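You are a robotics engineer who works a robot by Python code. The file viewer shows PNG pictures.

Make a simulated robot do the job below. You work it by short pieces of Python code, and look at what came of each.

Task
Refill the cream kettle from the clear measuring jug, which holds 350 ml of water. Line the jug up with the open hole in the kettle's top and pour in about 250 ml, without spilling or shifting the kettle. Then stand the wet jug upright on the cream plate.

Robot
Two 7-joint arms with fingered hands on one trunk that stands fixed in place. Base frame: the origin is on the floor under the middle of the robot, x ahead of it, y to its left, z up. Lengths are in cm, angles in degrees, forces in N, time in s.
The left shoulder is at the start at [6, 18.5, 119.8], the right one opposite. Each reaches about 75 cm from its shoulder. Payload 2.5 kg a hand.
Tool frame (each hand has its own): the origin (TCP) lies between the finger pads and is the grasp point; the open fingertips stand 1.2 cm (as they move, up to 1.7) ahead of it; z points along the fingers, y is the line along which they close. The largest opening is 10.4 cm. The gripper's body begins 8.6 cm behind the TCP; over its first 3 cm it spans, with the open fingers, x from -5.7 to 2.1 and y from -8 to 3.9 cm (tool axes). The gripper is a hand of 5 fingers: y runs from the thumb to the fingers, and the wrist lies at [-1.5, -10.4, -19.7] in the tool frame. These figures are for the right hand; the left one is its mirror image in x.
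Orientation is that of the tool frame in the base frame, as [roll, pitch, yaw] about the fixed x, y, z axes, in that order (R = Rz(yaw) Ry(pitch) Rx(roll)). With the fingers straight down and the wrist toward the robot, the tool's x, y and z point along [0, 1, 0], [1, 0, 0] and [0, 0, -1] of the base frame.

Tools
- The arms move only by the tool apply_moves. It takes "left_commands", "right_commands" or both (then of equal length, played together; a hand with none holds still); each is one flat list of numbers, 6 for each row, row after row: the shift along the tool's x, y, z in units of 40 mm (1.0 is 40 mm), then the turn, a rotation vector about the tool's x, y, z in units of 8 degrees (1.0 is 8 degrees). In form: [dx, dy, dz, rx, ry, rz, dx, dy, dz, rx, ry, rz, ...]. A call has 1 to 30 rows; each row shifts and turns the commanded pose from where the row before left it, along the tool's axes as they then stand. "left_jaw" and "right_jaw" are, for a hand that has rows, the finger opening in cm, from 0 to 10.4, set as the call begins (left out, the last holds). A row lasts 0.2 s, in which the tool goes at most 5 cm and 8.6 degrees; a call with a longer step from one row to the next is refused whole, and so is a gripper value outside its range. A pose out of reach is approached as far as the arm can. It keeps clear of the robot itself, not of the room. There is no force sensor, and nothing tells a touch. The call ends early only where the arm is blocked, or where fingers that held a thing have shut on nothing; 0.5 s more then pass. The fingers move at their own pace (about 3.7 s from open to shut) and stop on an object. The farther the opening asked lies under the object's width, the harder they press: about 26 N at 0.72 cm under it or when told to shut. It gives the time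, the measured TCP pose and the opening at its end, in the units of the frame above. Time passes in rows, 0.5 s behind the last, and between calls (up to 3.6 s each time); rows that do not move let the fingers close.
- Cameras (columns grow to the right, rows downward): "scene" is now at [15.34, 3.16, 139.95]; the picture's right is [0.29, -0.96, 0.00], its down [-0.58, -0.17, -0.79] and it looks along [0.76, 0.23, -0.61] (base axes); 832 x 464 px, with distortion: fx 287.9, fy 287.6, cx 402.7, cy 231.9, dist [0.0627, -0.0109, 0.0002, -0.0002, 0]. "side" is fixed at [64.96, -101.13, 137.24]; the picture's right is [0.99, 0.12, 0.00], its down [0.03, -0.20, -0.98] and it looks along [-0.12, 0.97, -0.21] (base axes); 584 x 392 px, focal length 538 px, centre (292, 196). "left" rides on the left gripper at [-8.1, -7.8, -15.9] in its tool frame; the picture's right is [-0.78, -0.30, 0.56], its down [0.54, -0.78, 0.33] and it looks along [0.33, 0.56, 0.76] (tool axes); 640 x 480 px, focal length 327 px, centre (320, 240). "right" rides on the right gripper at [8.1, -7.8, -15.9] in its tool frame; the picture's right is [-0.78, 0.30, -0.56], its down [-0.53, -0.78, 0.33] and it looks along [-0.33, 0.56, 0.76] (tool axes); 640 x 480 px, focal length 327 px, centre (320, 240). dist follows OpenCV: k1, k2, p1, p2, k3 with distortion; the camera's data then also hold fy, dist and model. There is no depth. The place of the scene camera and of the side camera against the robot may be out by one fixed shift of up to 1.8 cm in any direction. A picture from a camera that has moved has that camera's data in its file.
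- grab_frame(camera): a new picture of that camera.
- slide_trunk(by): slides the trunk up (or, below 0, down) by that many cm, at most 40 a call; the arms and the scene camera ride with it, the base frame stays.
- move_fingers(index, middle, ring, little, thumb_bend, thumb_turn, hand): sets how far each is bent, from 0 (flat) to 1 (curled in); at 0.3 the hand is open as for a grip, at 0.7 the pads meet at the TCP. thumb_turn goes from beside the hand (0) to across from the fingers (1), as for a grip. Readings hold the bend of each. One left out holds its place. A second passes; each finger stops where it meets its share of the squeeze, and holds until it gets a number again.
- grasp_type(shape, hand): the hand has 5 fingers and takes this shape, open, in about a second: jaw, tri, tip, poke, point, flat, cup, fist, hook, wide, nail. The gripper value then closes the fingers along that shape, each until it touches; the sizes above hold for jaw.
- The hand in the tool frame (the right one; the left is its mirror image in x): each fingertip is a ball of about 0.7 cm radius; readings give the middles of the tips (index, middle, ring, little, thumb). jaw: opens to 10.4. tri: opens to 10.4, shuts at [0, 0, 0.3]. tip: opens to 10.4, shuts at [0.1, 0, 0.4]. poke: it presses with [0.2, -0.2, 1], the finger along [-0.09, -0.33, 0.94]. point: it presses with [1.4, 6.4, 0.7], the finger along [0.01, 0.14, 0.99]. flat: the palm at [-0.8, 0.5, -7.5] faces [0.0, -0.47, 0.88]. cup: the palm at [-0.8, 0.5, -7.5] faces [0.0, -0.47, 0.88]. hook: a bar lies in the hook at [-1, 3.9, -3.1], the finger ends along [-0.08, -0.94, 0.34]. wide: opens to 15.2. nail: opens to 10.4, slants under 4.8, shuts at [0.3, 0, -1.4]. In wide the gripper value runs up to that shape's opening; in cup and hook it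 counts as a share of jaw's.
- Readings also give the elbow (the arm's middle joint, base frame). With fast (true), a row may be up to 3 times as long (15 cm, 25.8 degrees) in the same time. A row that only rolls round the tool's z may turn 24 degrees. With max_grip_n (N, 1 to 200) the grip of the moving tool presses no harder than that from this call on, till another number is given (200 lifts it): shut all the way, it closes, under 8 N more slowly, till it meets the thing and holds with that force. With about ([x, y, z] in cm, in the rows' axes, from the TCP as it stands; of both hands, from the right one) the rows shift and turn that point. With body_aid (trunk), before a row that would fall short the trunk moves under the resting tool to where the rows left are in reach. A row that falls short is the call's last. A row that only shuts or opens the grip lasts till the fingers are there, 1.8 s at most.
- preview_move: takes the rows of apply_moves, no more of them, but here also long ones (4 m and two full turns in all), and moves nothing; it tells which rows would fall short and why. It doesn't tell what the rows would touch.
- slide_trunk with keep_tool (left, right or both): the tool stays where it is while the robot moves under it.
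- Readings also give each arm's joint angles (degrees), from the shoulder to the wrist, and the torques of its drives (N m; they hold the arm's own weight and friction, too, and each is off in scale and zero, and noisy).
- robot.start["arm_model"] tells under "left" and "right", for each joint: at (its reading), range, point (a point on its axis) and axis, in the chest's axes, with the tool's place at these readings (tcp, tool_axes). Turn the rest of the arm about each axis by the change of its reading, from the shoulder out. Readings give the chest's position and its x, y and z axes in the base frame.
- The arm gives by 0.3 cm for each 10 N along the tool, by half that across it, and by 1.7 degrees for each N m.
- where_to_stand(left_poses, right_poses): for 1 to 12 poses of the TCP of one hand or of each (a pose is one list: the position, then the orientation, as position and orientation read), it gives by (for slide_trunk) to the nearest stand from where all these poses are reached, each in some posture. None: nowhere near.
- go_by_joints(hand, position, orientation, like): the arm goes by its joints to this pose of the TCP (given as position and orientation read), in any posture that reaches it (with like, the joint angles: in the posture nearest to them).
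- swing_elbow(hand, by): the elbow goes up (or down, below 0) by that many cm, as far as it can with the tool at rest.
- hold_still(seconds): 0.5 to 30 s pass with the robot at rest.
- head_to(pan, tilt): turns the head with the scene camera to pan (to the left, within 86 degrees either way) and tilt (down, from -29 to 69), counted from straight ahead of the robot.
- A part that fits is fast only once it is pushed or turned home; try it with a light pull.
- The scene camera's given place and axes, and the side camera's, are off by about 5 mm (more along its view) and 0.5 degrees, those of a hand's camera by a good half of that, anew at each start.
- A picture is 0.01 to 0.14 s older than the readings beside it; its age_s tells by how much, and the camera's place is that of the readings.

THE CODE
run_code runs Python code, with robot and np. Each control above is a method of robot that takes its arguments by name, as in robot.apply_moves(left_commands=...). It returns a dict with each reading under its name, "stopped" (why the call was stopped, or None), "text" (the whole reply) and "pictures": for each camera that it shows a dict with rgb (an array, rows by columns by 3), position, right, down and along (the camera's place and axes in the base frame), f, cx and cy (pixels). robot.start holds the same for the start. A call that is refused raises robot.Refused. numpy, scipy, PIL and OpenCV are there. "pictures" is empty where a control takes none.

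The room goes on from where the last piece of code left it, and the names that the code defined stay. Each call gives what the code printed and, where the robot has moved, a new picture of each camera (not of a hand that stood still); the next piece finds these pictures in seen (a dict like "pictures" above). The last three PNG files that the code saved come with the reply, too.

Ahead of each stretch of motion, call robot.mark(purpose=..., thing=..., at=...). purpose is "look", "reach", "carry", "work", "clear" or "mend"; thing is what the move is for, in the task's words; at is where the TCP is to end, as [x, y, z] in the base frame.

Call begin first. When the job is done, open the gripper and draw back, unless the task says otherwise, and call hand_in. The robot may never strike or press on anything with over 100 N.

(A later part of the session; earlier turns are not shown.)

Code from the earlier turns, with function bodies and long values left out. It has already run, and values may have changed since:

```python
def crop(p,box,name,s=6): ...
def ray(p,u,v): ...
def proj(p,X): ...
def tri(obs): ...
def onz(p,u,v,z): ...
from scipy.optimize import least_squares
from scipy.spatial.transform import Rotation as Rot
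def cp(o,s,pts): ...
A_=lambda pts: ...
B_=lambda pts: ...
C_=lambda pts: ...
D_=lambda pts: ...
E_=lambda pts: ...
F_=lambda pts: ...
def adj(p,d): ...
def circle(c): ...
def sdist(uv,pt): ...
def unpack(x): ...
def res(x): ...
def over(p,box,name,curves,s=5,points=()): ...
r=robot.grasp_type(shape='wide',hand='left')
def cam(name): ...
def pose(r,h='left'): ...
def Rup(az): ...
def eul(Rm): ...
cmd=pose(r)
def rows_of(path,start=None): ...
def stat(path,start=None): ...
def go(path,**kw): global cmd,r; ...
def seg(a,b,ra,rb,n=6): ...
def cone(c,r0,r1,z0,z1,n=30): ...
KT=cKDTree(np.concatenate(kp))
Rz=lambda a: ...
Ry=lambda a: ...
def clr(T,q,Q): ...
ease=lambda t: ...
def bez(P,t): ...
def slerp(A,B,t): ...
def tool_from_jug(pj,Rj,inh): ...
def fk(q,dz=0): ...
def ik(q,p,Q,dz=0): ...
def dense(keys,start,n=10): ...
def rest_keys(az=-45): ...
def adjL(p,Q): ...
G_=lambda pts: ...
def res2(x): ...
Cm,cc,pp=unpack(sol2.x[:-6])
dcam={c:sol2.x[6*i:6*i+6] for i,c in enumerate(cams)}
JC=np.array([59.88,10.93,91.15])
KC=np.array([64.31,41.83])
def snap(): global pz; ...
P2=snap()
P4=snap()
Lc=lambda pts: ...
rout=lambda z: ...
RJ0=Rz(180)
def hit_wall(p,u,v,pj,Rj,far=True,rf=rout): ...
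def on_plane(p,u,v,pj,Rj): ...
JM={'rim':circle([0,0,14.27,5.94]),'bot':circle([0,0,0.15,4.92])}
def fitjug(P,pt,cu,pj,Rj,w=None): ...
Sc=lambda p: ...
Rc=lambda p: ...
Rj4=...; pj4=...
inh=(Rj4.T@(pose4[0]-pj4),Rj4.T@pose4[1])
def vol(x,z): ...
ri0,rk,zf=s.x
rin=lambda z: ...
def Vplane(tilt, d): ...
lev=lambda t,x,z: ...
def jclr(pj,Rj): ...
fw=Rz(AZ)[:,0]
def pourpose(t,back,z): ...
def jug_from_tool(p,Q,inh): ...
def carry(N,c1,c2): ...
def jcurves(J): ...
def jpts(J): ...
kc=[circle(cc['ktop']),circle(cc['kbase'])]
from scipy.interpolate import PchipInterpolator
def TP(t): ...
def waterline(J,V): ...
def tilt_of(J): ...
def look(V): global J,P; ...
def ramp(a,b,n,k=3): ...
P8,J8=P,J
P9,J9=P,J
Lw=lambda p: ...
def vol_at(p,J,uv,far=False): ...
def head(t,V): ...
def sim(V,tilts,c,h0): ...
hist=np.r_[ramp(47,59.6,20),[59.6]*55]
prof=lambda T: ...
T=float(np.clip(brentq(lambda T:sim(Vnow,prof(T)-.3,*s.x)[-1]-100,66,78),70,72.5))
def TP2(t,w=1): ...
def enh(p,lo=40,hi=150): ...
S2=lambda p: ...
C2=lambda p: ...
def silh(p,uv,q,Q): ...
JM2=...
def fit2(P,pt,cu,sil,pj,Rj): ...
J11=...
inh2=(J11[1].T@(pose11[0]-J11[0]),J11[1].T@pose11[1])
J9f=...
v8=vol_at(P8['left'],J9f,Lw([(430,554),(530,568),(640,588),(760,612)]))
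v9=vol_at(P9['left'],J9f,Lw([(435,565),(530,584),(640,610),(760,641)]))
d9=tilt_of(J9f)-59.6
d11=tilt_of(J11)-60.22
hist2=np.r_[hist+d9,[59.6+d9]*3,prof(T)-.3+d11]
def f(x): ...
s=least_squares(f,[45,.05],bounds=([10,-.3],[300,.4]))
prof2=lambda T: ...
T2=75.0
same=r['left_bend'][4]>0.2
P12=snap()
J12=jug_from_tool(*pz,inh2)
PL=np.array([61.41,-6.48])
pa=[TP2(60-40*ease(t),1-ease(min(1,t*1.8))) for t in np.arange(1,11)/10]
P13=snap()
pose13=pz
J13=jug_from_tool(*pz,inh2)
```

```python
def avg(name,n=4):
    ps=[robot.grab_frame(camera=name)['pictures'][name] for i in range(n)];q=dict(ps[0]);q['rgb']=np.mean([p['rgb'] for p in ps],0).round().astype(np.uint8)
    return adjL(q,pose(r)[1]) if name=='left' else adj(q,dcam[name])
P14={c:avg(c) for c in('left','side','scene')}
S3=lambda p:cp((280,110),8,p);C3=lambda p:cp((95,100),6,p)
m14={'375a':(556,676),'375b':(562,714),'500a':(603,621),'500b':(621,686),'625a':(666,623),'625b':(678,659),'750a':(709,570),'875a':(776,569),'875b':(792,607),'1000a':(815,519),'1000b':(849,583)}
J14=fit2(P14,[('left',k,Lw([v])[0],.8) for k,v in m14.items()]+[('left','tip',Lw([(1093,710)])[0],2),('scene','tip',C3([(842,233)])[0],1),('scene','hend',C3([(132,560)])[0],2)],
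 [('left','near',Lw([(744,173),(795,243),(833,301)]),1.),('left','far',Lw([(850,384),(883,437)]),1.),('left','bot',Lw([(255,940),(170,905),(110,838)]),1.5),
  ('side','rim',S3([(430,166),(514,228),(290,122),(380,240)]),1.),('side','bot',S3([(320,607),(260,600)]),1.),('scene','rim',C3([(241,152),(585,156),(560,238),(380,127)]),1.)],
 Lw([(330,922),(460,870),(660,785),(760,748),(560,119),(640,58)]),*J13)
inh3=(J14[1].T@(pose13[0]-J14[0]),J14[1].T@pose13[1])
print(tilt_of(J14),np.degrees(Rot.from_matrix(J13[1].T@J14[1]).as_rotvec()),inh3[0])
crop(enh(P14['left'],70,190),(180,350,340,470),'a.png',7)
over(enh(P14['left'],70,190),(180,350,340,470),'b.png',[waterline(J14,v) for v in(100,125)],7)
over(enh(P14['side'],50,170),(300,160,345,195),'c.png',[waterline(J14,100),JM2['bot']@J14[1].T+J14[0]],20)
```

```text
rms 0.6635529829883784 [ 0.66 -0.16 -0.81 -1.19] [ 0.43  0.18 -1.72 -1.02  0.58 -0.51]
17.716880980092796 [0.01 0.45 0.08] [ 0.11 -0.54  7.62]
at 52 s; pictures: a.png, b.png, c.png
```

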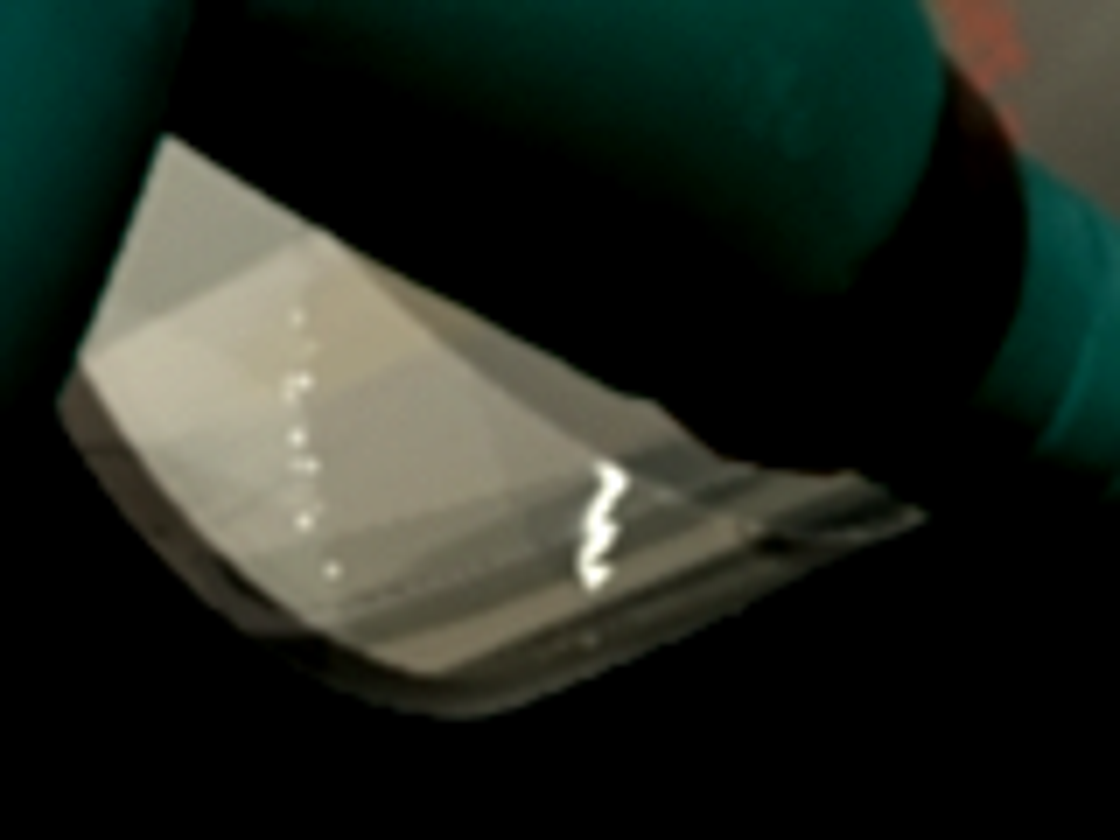

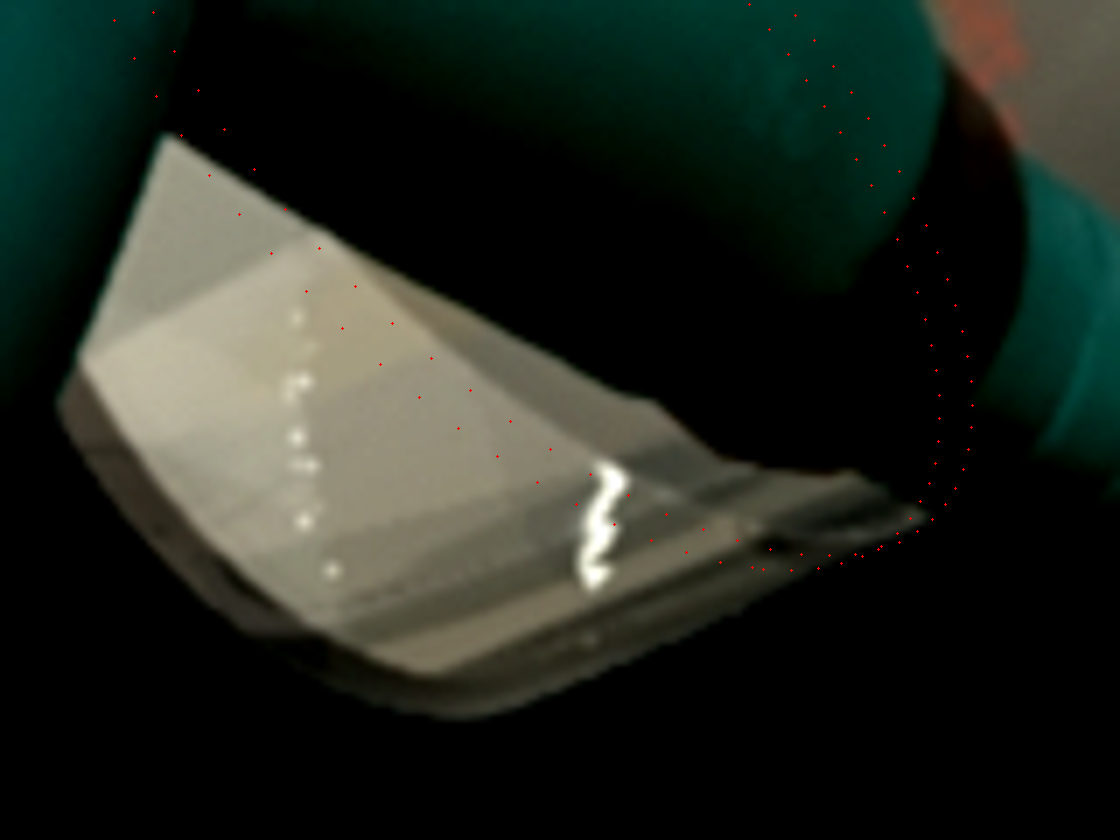

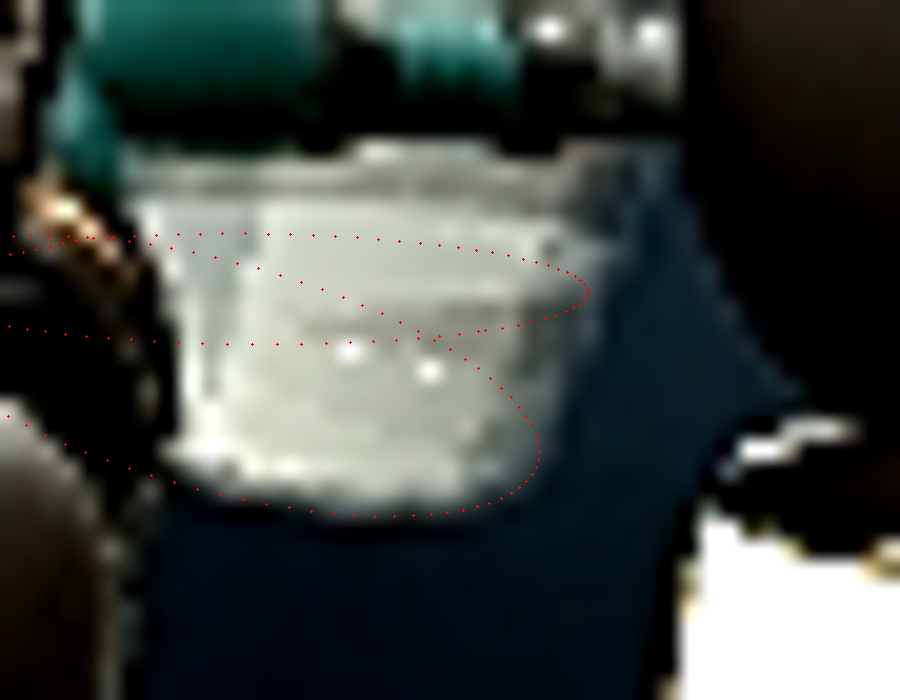

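```python
L7=lambda p:cp((180,350),7,p)
fl=L7([(88,368),(150,465),(250,570),(330,635),(390,668)]);wl=L7([(370,275),(440,342),(520,408),(590,457),(680,502)])
print('floor z',[hit_wall(P14['left'],*u,*J14,False,rin) for u in fl[:4]])
print('line',[hit_wall(P14['left'],*u,*J14,False,rin) for u in wl],vol_at(P14['left'],J14,wl))
J2=(JC,RJ0)
fc=lambda J,z:circle([0,0,z,rin(z)])@J[1].T+J[0]
over(enh(P2['left'],110,230),(170,330,340,460),'a.png',[fc(J2,zf)],7)
over(enh(P14['left'],50,190),(180,350,340,470),'b.png',[fc(J14,zf),JM2['bot']@J14[1].T+J14[0]],7)
over(enh(P4['side'],90,240),(300,250,365,292),'c.png',[fc((pj4,Rj4),zf),waterline((pj4,Rj4),350),waterline((pj4,Rj4),125)],16)
```

```text
floor z [array([ 2.86, -3.77,  0.13]), array([ 3.47, -3.23,  0.15]), array([ 4.11, -2.35,  0.2 ]), array([ 4.48, -1.54,  0.16])]
line [array([ 3.28, -3.67,  2.69]), array([ 3.74, -3.23,  2.86]), array([ 4.16, -2.67,  3.02]), array([ 4.47, -2.14,  3.14]), array([ 4.76, -1.43,  3.32])] [137, 137, 136, 135, 138]
at 52 s; pictures: a.png, b.png, c.png
```

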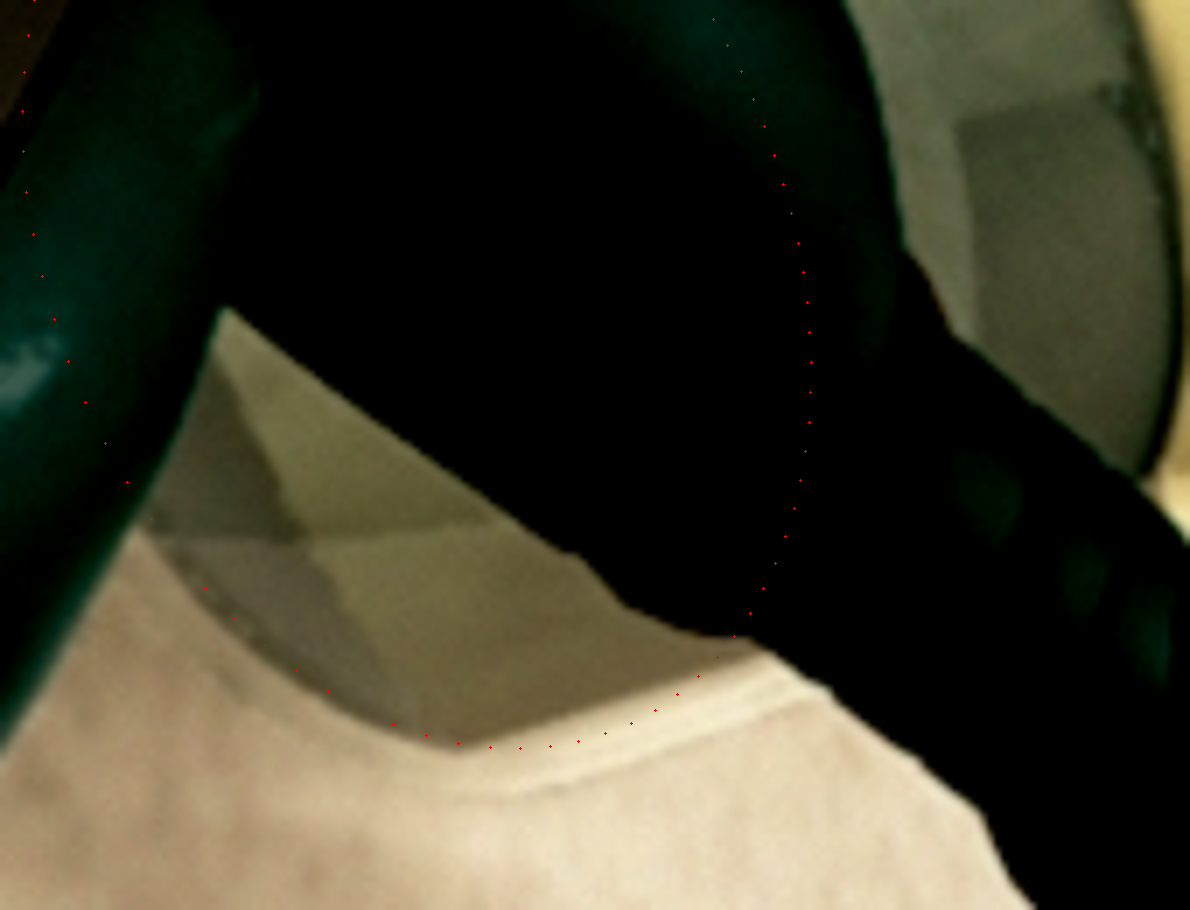

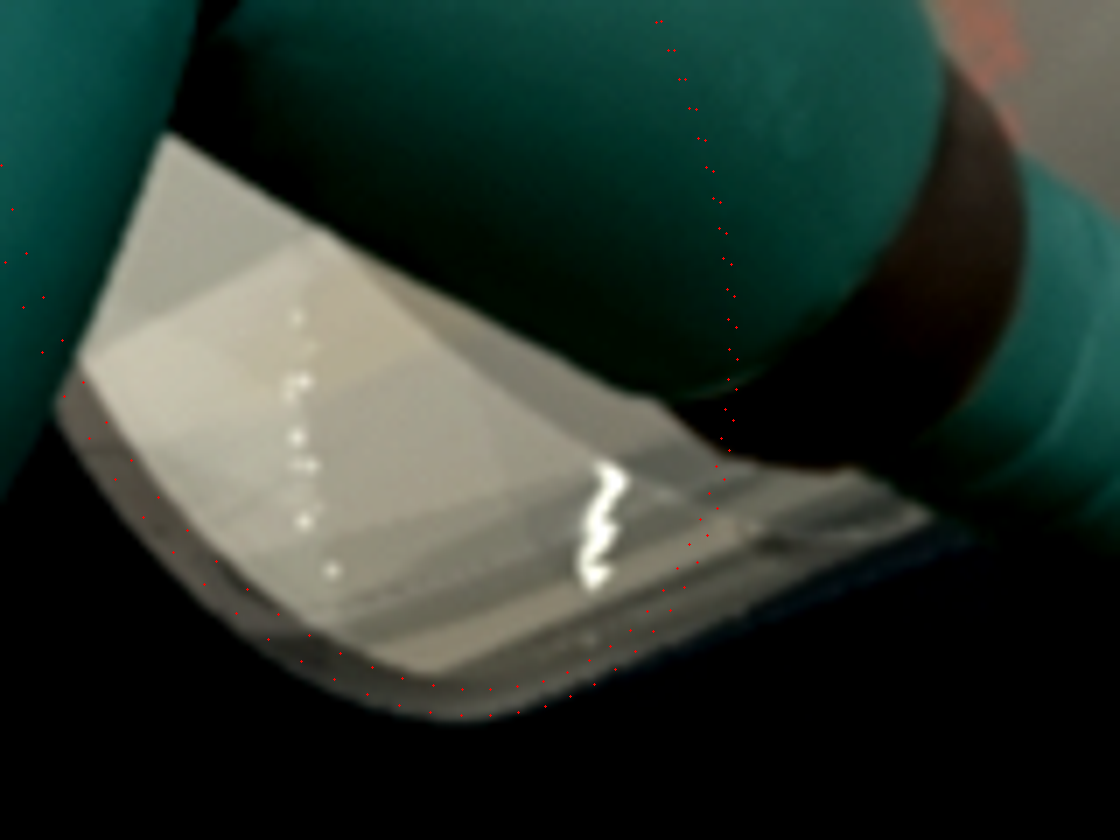

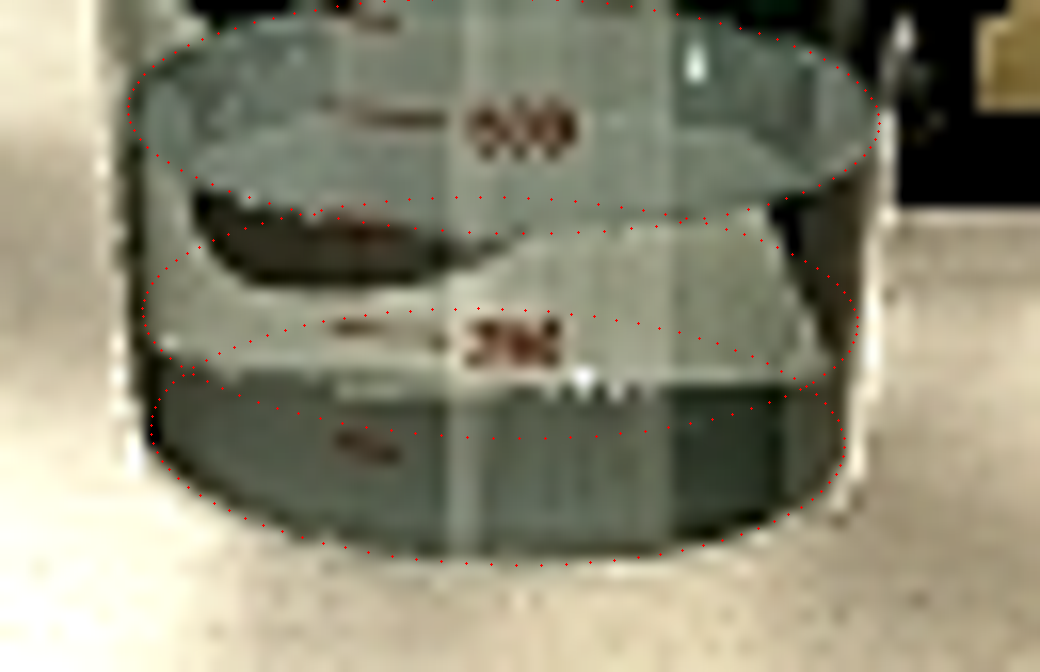

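```python
T3=76.5
wf=lambda t:ease(np.clip((t-35)/30,0,1))
up=PchipInterpolator([-1,0,3,9,13,18,19],[20,20,29,58,69,T3,T3])(np.arange(1,19))
dn=np.r_[[T3]*4,ramp(T3,20,15,3)]
pa1=[TP2(t,wf(t)) for t in up];pa2=[TP2(t,wf(t)) for t in dn]
print(up,stat(pa1+pa2),min(clr(KT,*a) for a in pa1+pa2))
robot.mark(purpose="work",thing="pour about 250 ml from the measuring jug into the cream kettle",at=[float(v) for v in pa1[-1][0]])
go(pa1)
Pm={'left':adjL(robot.grab_frame(camera='left')['pictures']['left'],pose(r)[1]),'scene':adj(robot.grab_frame(camera='scene')['pictures']['scene'],dcam['scene'])};Jm=jug_from_tool(*pose(r),inh3)
go(pa2[1:] if r['left_bend'][4]>0.2 else pa2[4:])
P15=snap();pose15=pz;J15=jug_from_tool(*pz,inh3)
over(enh(Pm['left']),(160,140,640,480),'a.png',[waterline(Jm,100)],2,jpts(Jm))
crop(Pm['scene'],(190,110,350,230),'b.png',6)
over(enh(P15['left'],70,190),(180,350,340,470),'c.png',[waterline(J15,v) for v in(100,125)],7)
```

```text
[21.53 25.06 29.   33.18 38.2  43.62 49.03 53.96 58.   61.29 64.24 66.82
 69.   71.04 73.05 74.8  76.03 76.5 ] (37, np.float64(1.14), np.float64(5.43)) 0.951205244183067
stopped: None | t 55.8 pos [ 57.29  48.25 119.55] err [-0.1   0.16 -0.15] rot err [ 0.07 -0.19  0.34]
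left_grip_width 10.4
left_bend [0.3, 0.32, 0.33, 0.3, 0.3, 0.96]
left_fingertips [[-0.66, 6.03, 0.27], [1.07, 5.66, 0.38], [2.75, 5.65, 0.07], [4.5, 5.83, -1.93], [-0.1, -6.75, -0.08]]
left_joint angles [33.5, 33.4, -10.8, 72.5, -101.7, -57.9, 124.4]
left_joint torques [10.49, 5.93, 2.56, 4.75, -1.0, -0.24, 0.0]
left_elbow [20.15, 33.28, 101.99]
chest position [0.39, 0.13, 119.69]
stopped: None | t 60.5 pos [ 52.13  53.55 116.77] err [-0.05  0.25 -0.06] rot err [-0.02 -0.14  0.16]
left_grip_width 10.4
left_bend [0.3, 0.32, 0.33, 0.3, 0.3, 0.96]
left_fingertips [[-0.57, 5.97, 0.26], [1.07, 5.66, 0.38], [2.65, 5.65, 0.09], [4.5, 5.83, -1.93], [-0.1, -6.75, -0.08]]
left_joint angles [41.1, 19.4, 3.3, 71.2, -87.2, -74.8, 145.7]
left_joint torques [10.73, 4.99, -0.11, 5.18, -1.48, 0.7, 0.01]
left_elbow [24.16, 27.32, 101.78]
chest position [0.4, 0.11, 119.69]
at 61 s; pictures: scene, side, a.png, b.png, c.png
```

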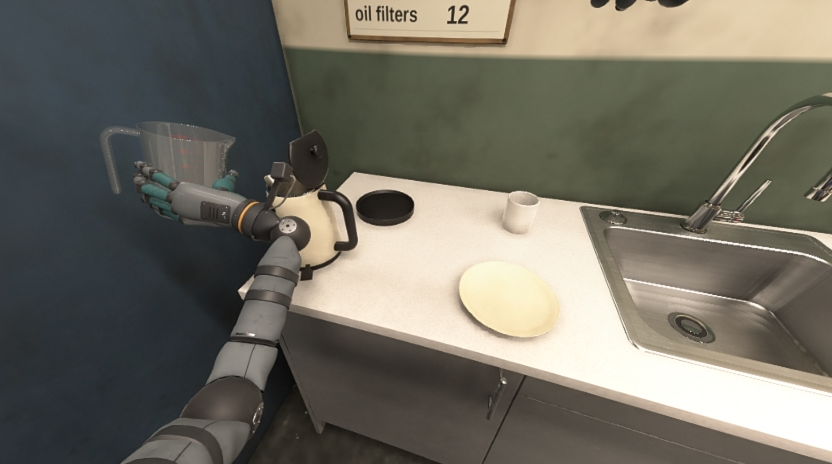

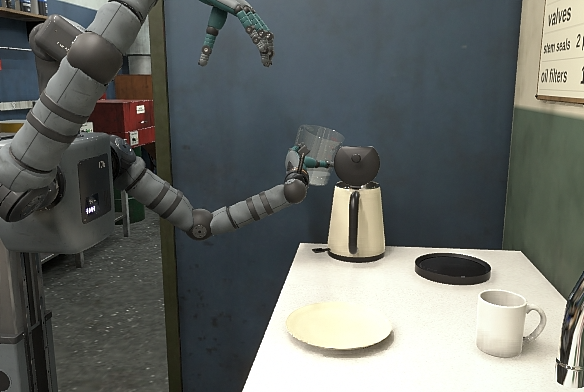

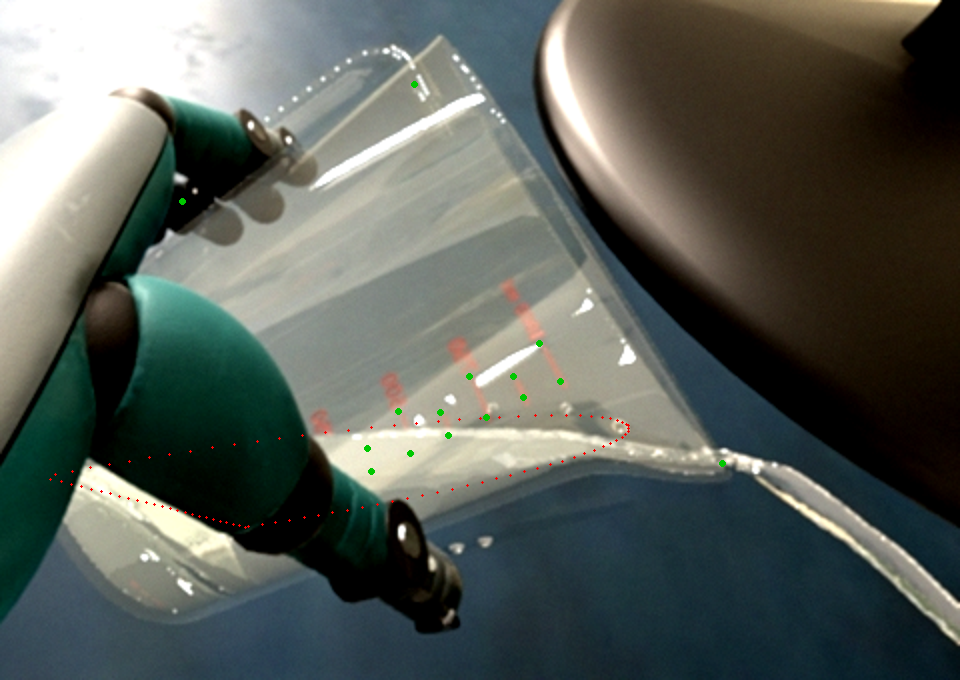

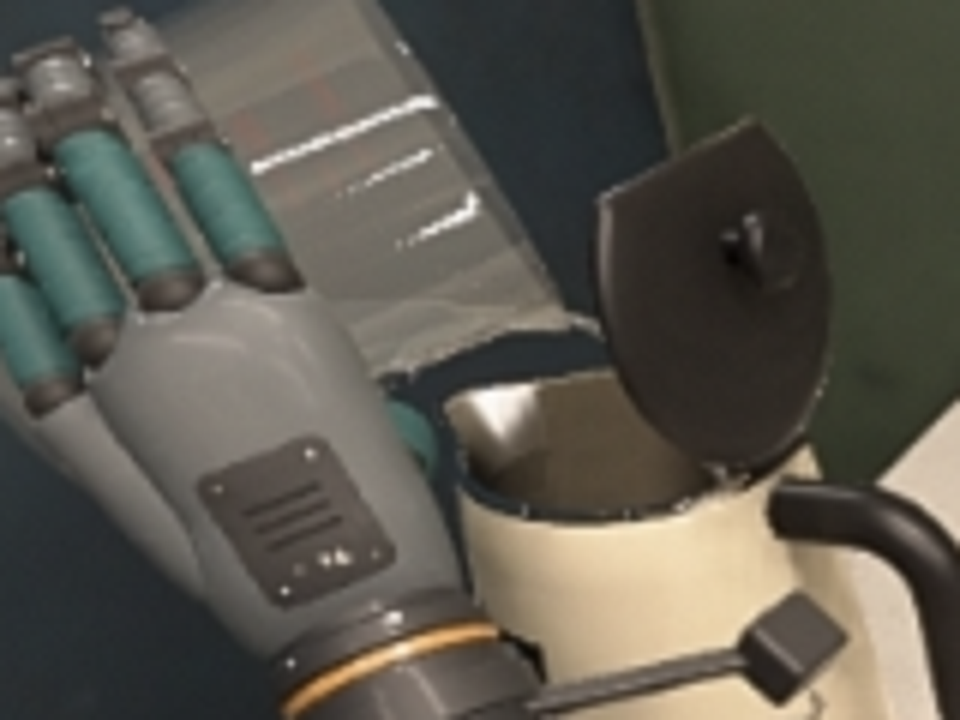

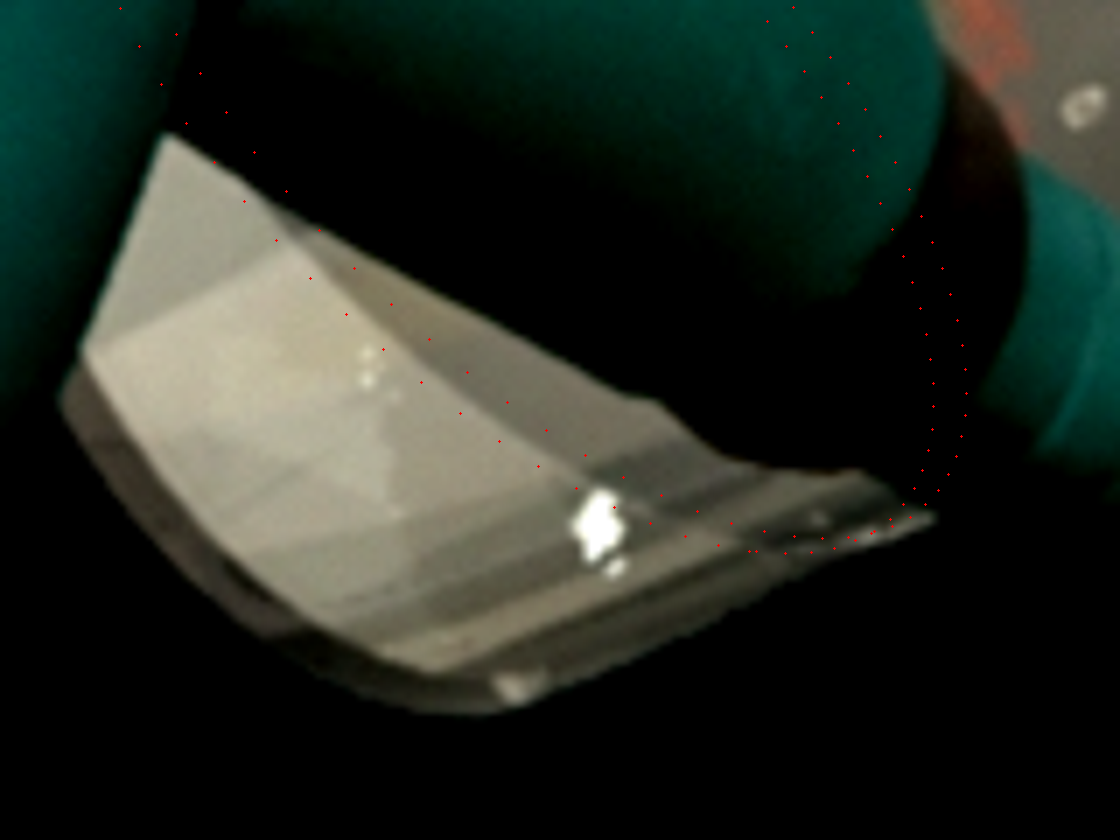

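```python
print('same scale as the 137 before:',vol_at(P14['left'],J14,L7([(292,243),(400,350),(500,435),(580,485),(690,527)])))
st=np.array([Jm[0]+Jm[1]@on_plane(Pm['left'],*u,*Jm) for u in cp((160,140),2,[(725,460),(770,474),(860,540),(955,625)])]);print(st)
sfw=(st[:,:2]-KC)@fw[:2];c_=np.polyfit(sfw,st[:,2],2);print(sfw,np.roots(c_-[0,0,111]))
print(inh3)
AZP=190
Thov=tool_from_jug(np.array([*(PL+[-.2,.5]),95.5]),Rz(AZP)@Rot.from_euler('x',-1.5,degrees=True).as_matrix(),inh3)
def carry2(N,c1,c2,c3):
    out=[];E=Rz(AZP).T@Thov[1]
    for t in np.arange(1,N+1)/N:
        s=ease(t);Rj=Rz(315+(AZP-315)*ease(min(1,t*1.15)))@Ry(20*(1-ease(min(1,t/.4))))
        out.append((bez([cmd[0],c1,c2,c3,Thov[0]],s),Rj@slerp(inh[1],E,ease(min(1,t*2)))))
    return out
for cs in[([41,44,119],[44,20,120],[58,-2,114]),([40,43,119],[45,18,118],[58,-2,112])]:
    pa=carry2(30,*cs);q=np.array(r['left_joint angles']);qs=[]
    for a in pa:q=ik(q,*a);qs.append(q)
    qs=np.array(qs)
    print(stat(pa),'hand',round(min(clr(KT,*a) for a in pa),1),'jug',round(min(jclr(*jug_from_tool(*a,inh3)) for a in pa),1),qs[-1].round(),qs.max(0).round(),abs(np.diff(qs,axis=0)).max(0).round())
    print(robot.preview_move(left_commands=rows_of(pa[:-1]+[(Thov[0]-[0,0,4.5],Thov[1])]))['text'])
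```

```text
same scale as the 137 before: [114, 115, 113, 114, 123]
[[ 64.03  43.2  114.78]
 [ 64.53  42.78 114.42]
 [ 65.24  42.18 113.19]
 [ 65.79  41.71 111.91]]
[-1.17 -0.51  0.41  1.13] [-4.9   1.53]
(array([ 0.11, -0.54,  7.62]), array([[-0.06, -0.99, -0.15],
       [ 0.09, -0.15,  0.98],
       [-0.99,  0.04,  0.1 ]]))
(30, np.float64(3.96), np.float64(7.24)) hand 4.2 jug 5.5 [ 37.  13. -43.  73.  11.  -0. 112.] [ 41.  19.  11. 143.  12.  -0. 146.] [4. 1. 4. 8. 7. 6. 4.]
every row is in reach
left fingertips at the last pose, as now bent (base frame): [[66.8, -3.7, 99.4], [66.7, -4.1, 97.7], [66.6, -3.9, 96.1], [66.3, -2.0, 94.2], [54.6, -7.6, 98.2]]
(30, np.float64(3.94), np.float64(7.24)) hand 4.2 jug 6.0 [ 37.  13. -43.  73.   7.  -0. 116.] [ 41.  19.  10. 143.   8.  -0. 146.] [4. 1. 4. 8. 6. 6. 4.]
every row is in reach
left fingertips at the last pose, as now bent (base frame): [[66.8, -3.7, 99.4], [66.7, -4.1, 97.7], [66.6, -3.9, 96.1], [66.3, -2.0, 94.2], [54.7, -7.6, 98.2]]
at 61 s; pictures: scene, side
```

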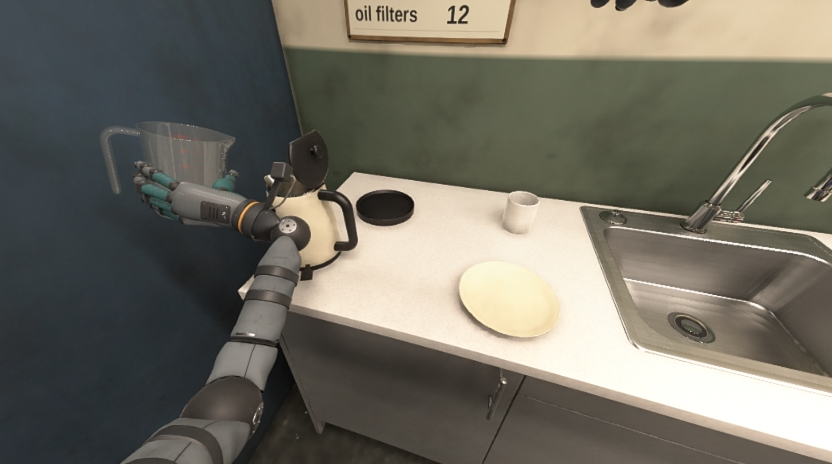

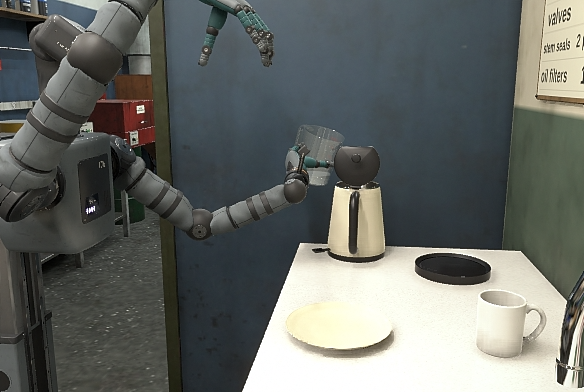

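```python
AZP=180
Thov=tool_from_jug(np.array([*(PL+[-.1,.5]),95.3]),Rz(AZP)@Rot.from_euler('x',-1.5,degrees=True).as_matrix(),inh3)
pa=carry2(30,[42,44,120],[46.5,20,121],[59,-3,114])
print(stat(pa),'hand',round(min(clr(KT,*a) for a in pa),1),'jug',round(min(jclr(*jug_from_tool(*a,inh3)) for a in pa),1))
pv=robot.preview_move(left_commands=rows_of(pa))['text'];print(pv)
print(robot.preview_move(left_commands=rows_of(pa[:-1]+[(Thov[0]-[0,0,4.5],Thov[1])]))['text'])
if pv.startswith('every'):
    robot.mark(purpose="carry",thing="wet jug to the cream plate",at=[float(v) for v in Thov[0]-[0,0,3.6]])
    go(pa)
    P16=snap();pose16=pz;J16=jug_from_tool(*pz,inh3)
    over(P16['left'],(100,140,560,480),'a.png',jcurves(J16)+[circle(cc['plate'])],3,jpts(J16))
    over(P16['side'],(250,220,410,365),'b.png',jcurves(J16)+[circle(cc['plate'])],7)
    over(P16['right'],(110,170,330,340),'c.png',jcurves(J16)+[circle(cc['plate'])],5)
```

```text
(30, np.float64(4.02), np.float64(7.81)) hand 4.2 jug 4.3
every row is in reach
left fingertips at the last pose, as now bent (base frame): [[67.2, -4.7, 103.7], [67.0, -5.0, 102.0], [67.0, -4.9, 100.3], [66.9, -2.9, 98.5], [54.5, -6.4, 102.5]]
every row is in reach
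left fingertips at the last pose, as now bent (base frame): [[67.2, -4.7, 99.2], [67.0, -5.0, 97.5], [67.0, -4.9, 95.8], [66.9, -2.9, 94.0], [54.5, -6.4, 98.0]]
stopped: None | t 68.6 pos [ 61.25  -5.43 102.82] err [ 0.05  0.21 -0.12] rot err [ 0.13 -0.15  0.36]
left_grip_width 10.42
left_bend [0.3, 0.32, 0.33, 0.3, 0.3, 0.96]
left_fingertips [[-0.57, 5.97, 0.26], [1.19, 5.76, 0.36], [2.72, 5.7, 0.15], [4.5, 5.83, -1.93], [-0.1, -6.75, -0.08]]
left_joint angles [53.4, 21.6, -69.0, 64.2, 38.0, 15.4, 108.9]
left_joint torques [12.61, 0.01, 5.32, 3.7, 0.16, 1.81, 0.02]
left_elbow [27.18, 26.61, 104.98]
chest position [0.5, 0.21, 119.69]
at 69 s; pictures: scene, left, side, a.png, b.png, c.png
```

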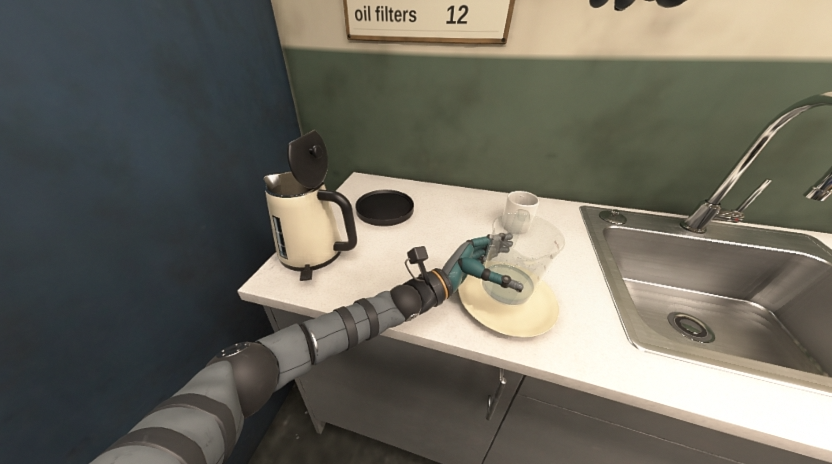

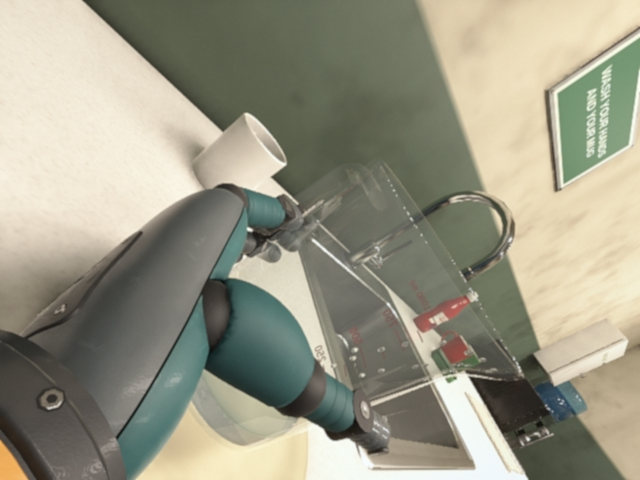

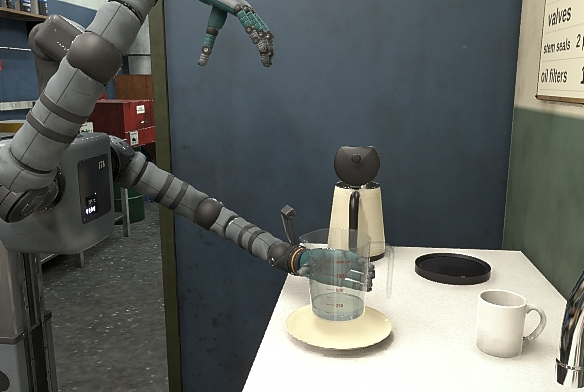

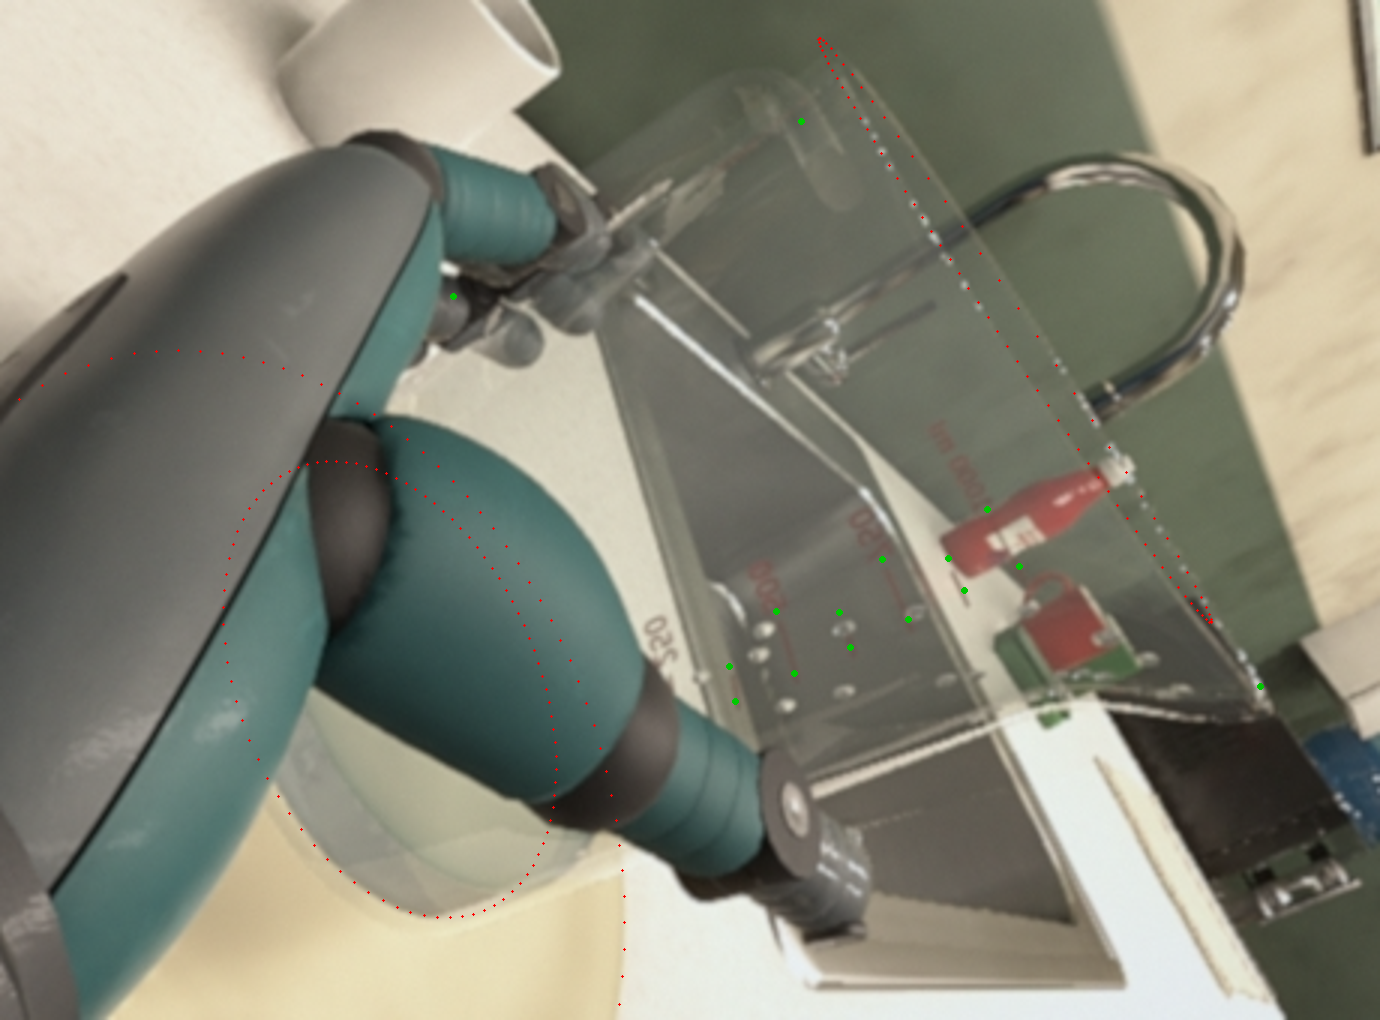

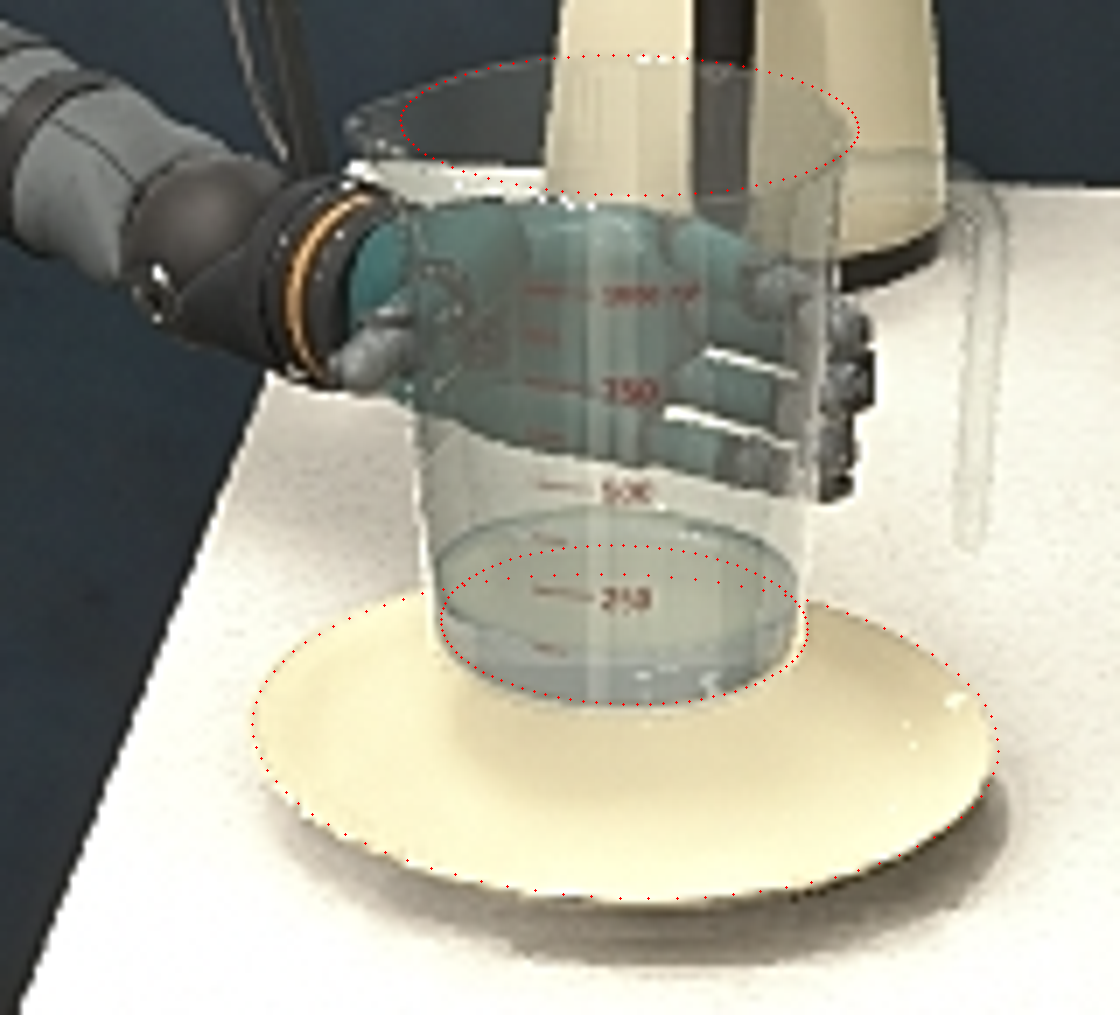

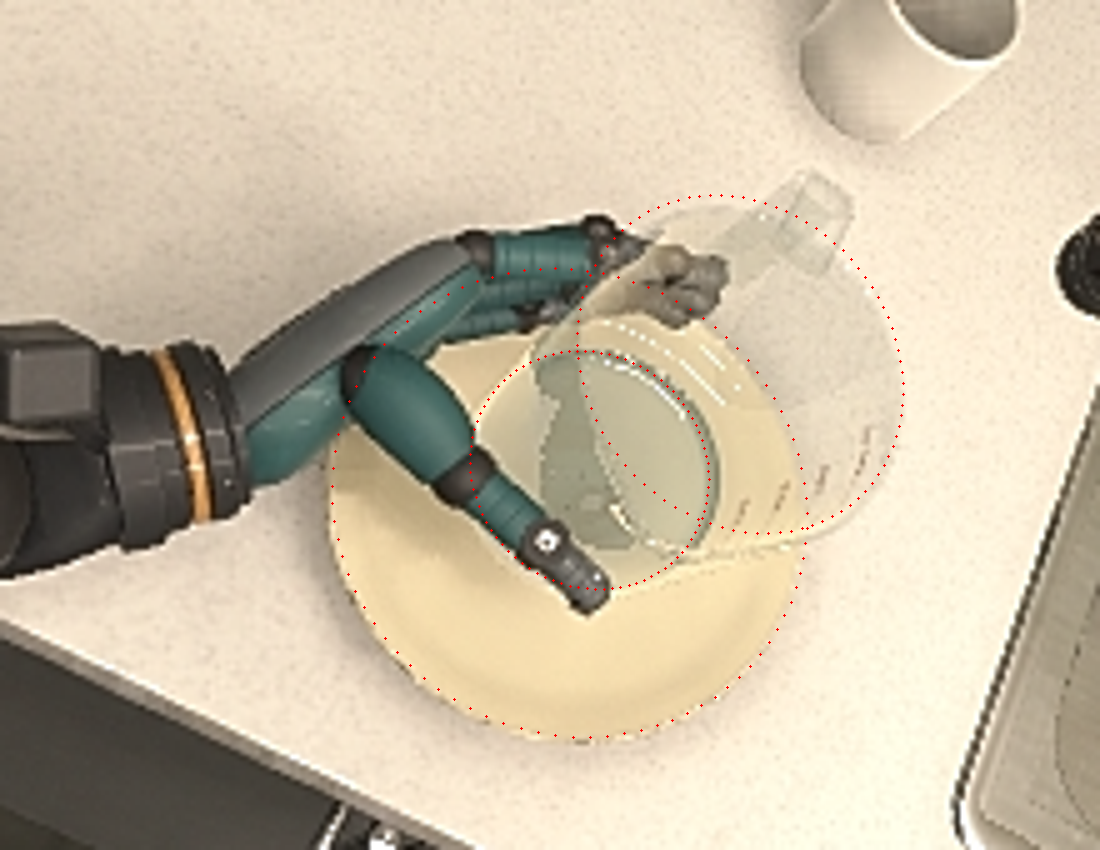

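```python
S4=lambda p:cp((250,220),7,p);R4=lambda p:cp((110,170),5,p);L4=lambda p:cp((100,140),3,p)
JM['floor']=circle([0,0,0.03,4.68])
J16f=fitjug(P16,[('side','tip',S4([(345,125)])[0],.8),('side','hend',S4([(968,550)])[0],1.2),('left','875a',L4([(952,568)])[0],1),('left','875b',L4([(968,604)])[0],1),('left','500b',L4([(798,682)])[0],1),('left','tip',L4([(1268,708)])[0],2),
  ('side','500a',S4([(590,489)])[0],.7),('side','500b',S4([(532,484)])[0],.7),('side','750a',S4([(590,389)])[0],.7),('side','750b',S4([(526,381)])[0],.7),('side','1000b',S4([(524,288)])[0],.7)],
 [('side','rim',S4([(655,59),(575,203),(500,190),(848,135)]),.7),('side','floor',S4([(610,709),(500,691),(730,692)]),.7),('right','rim',R4([(905,400),(770,547),(700,205),(850,522)]),.7),('left','rim',L4([(880,152),(935,238),(978,306),(1060,365),(1090,412)]),1.5),('left','floor',L4([(425,917),(350,875),(295,800)]),1.5)],*J16)
print(J16f[0],J16[0],np.degrees(Rot.from_matrix(J16f[1]@RJ0.T).as_rotvec()))
inh4=(J16f[1].T@(pose16[0]-J16f[0]),J16f[1].T@pose16[1])
for pt in([5.8,2,-9],[5.8,-3,-11.5],[5.3,5,-6],[4.7,-6,-14]): print(pose16[0]+pose16[1]@pt-J16f[0])
sa=avg('side')
over(enh(sa,90,240),(305,285,372,328),'a.png',[waterline(J16f,100),JM['floor']@J16f[1].T+J16f[0]],16)
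crop(P16['scene'],(230,120,400,330),'b.png',5)
```

```text
rms 0.5673898746593766
[61.2  -5.91 95.16] [61.38 -5.75 95.18] [ 2.47 -0.36  0.9 ]
[0.99 9.33 1.36]
[-4.33 11.01  0.95]
[4.38 6.87 2.21]
[-7.73 13.07  1.73]
at 69 s; pictures: a.png, b.png
```

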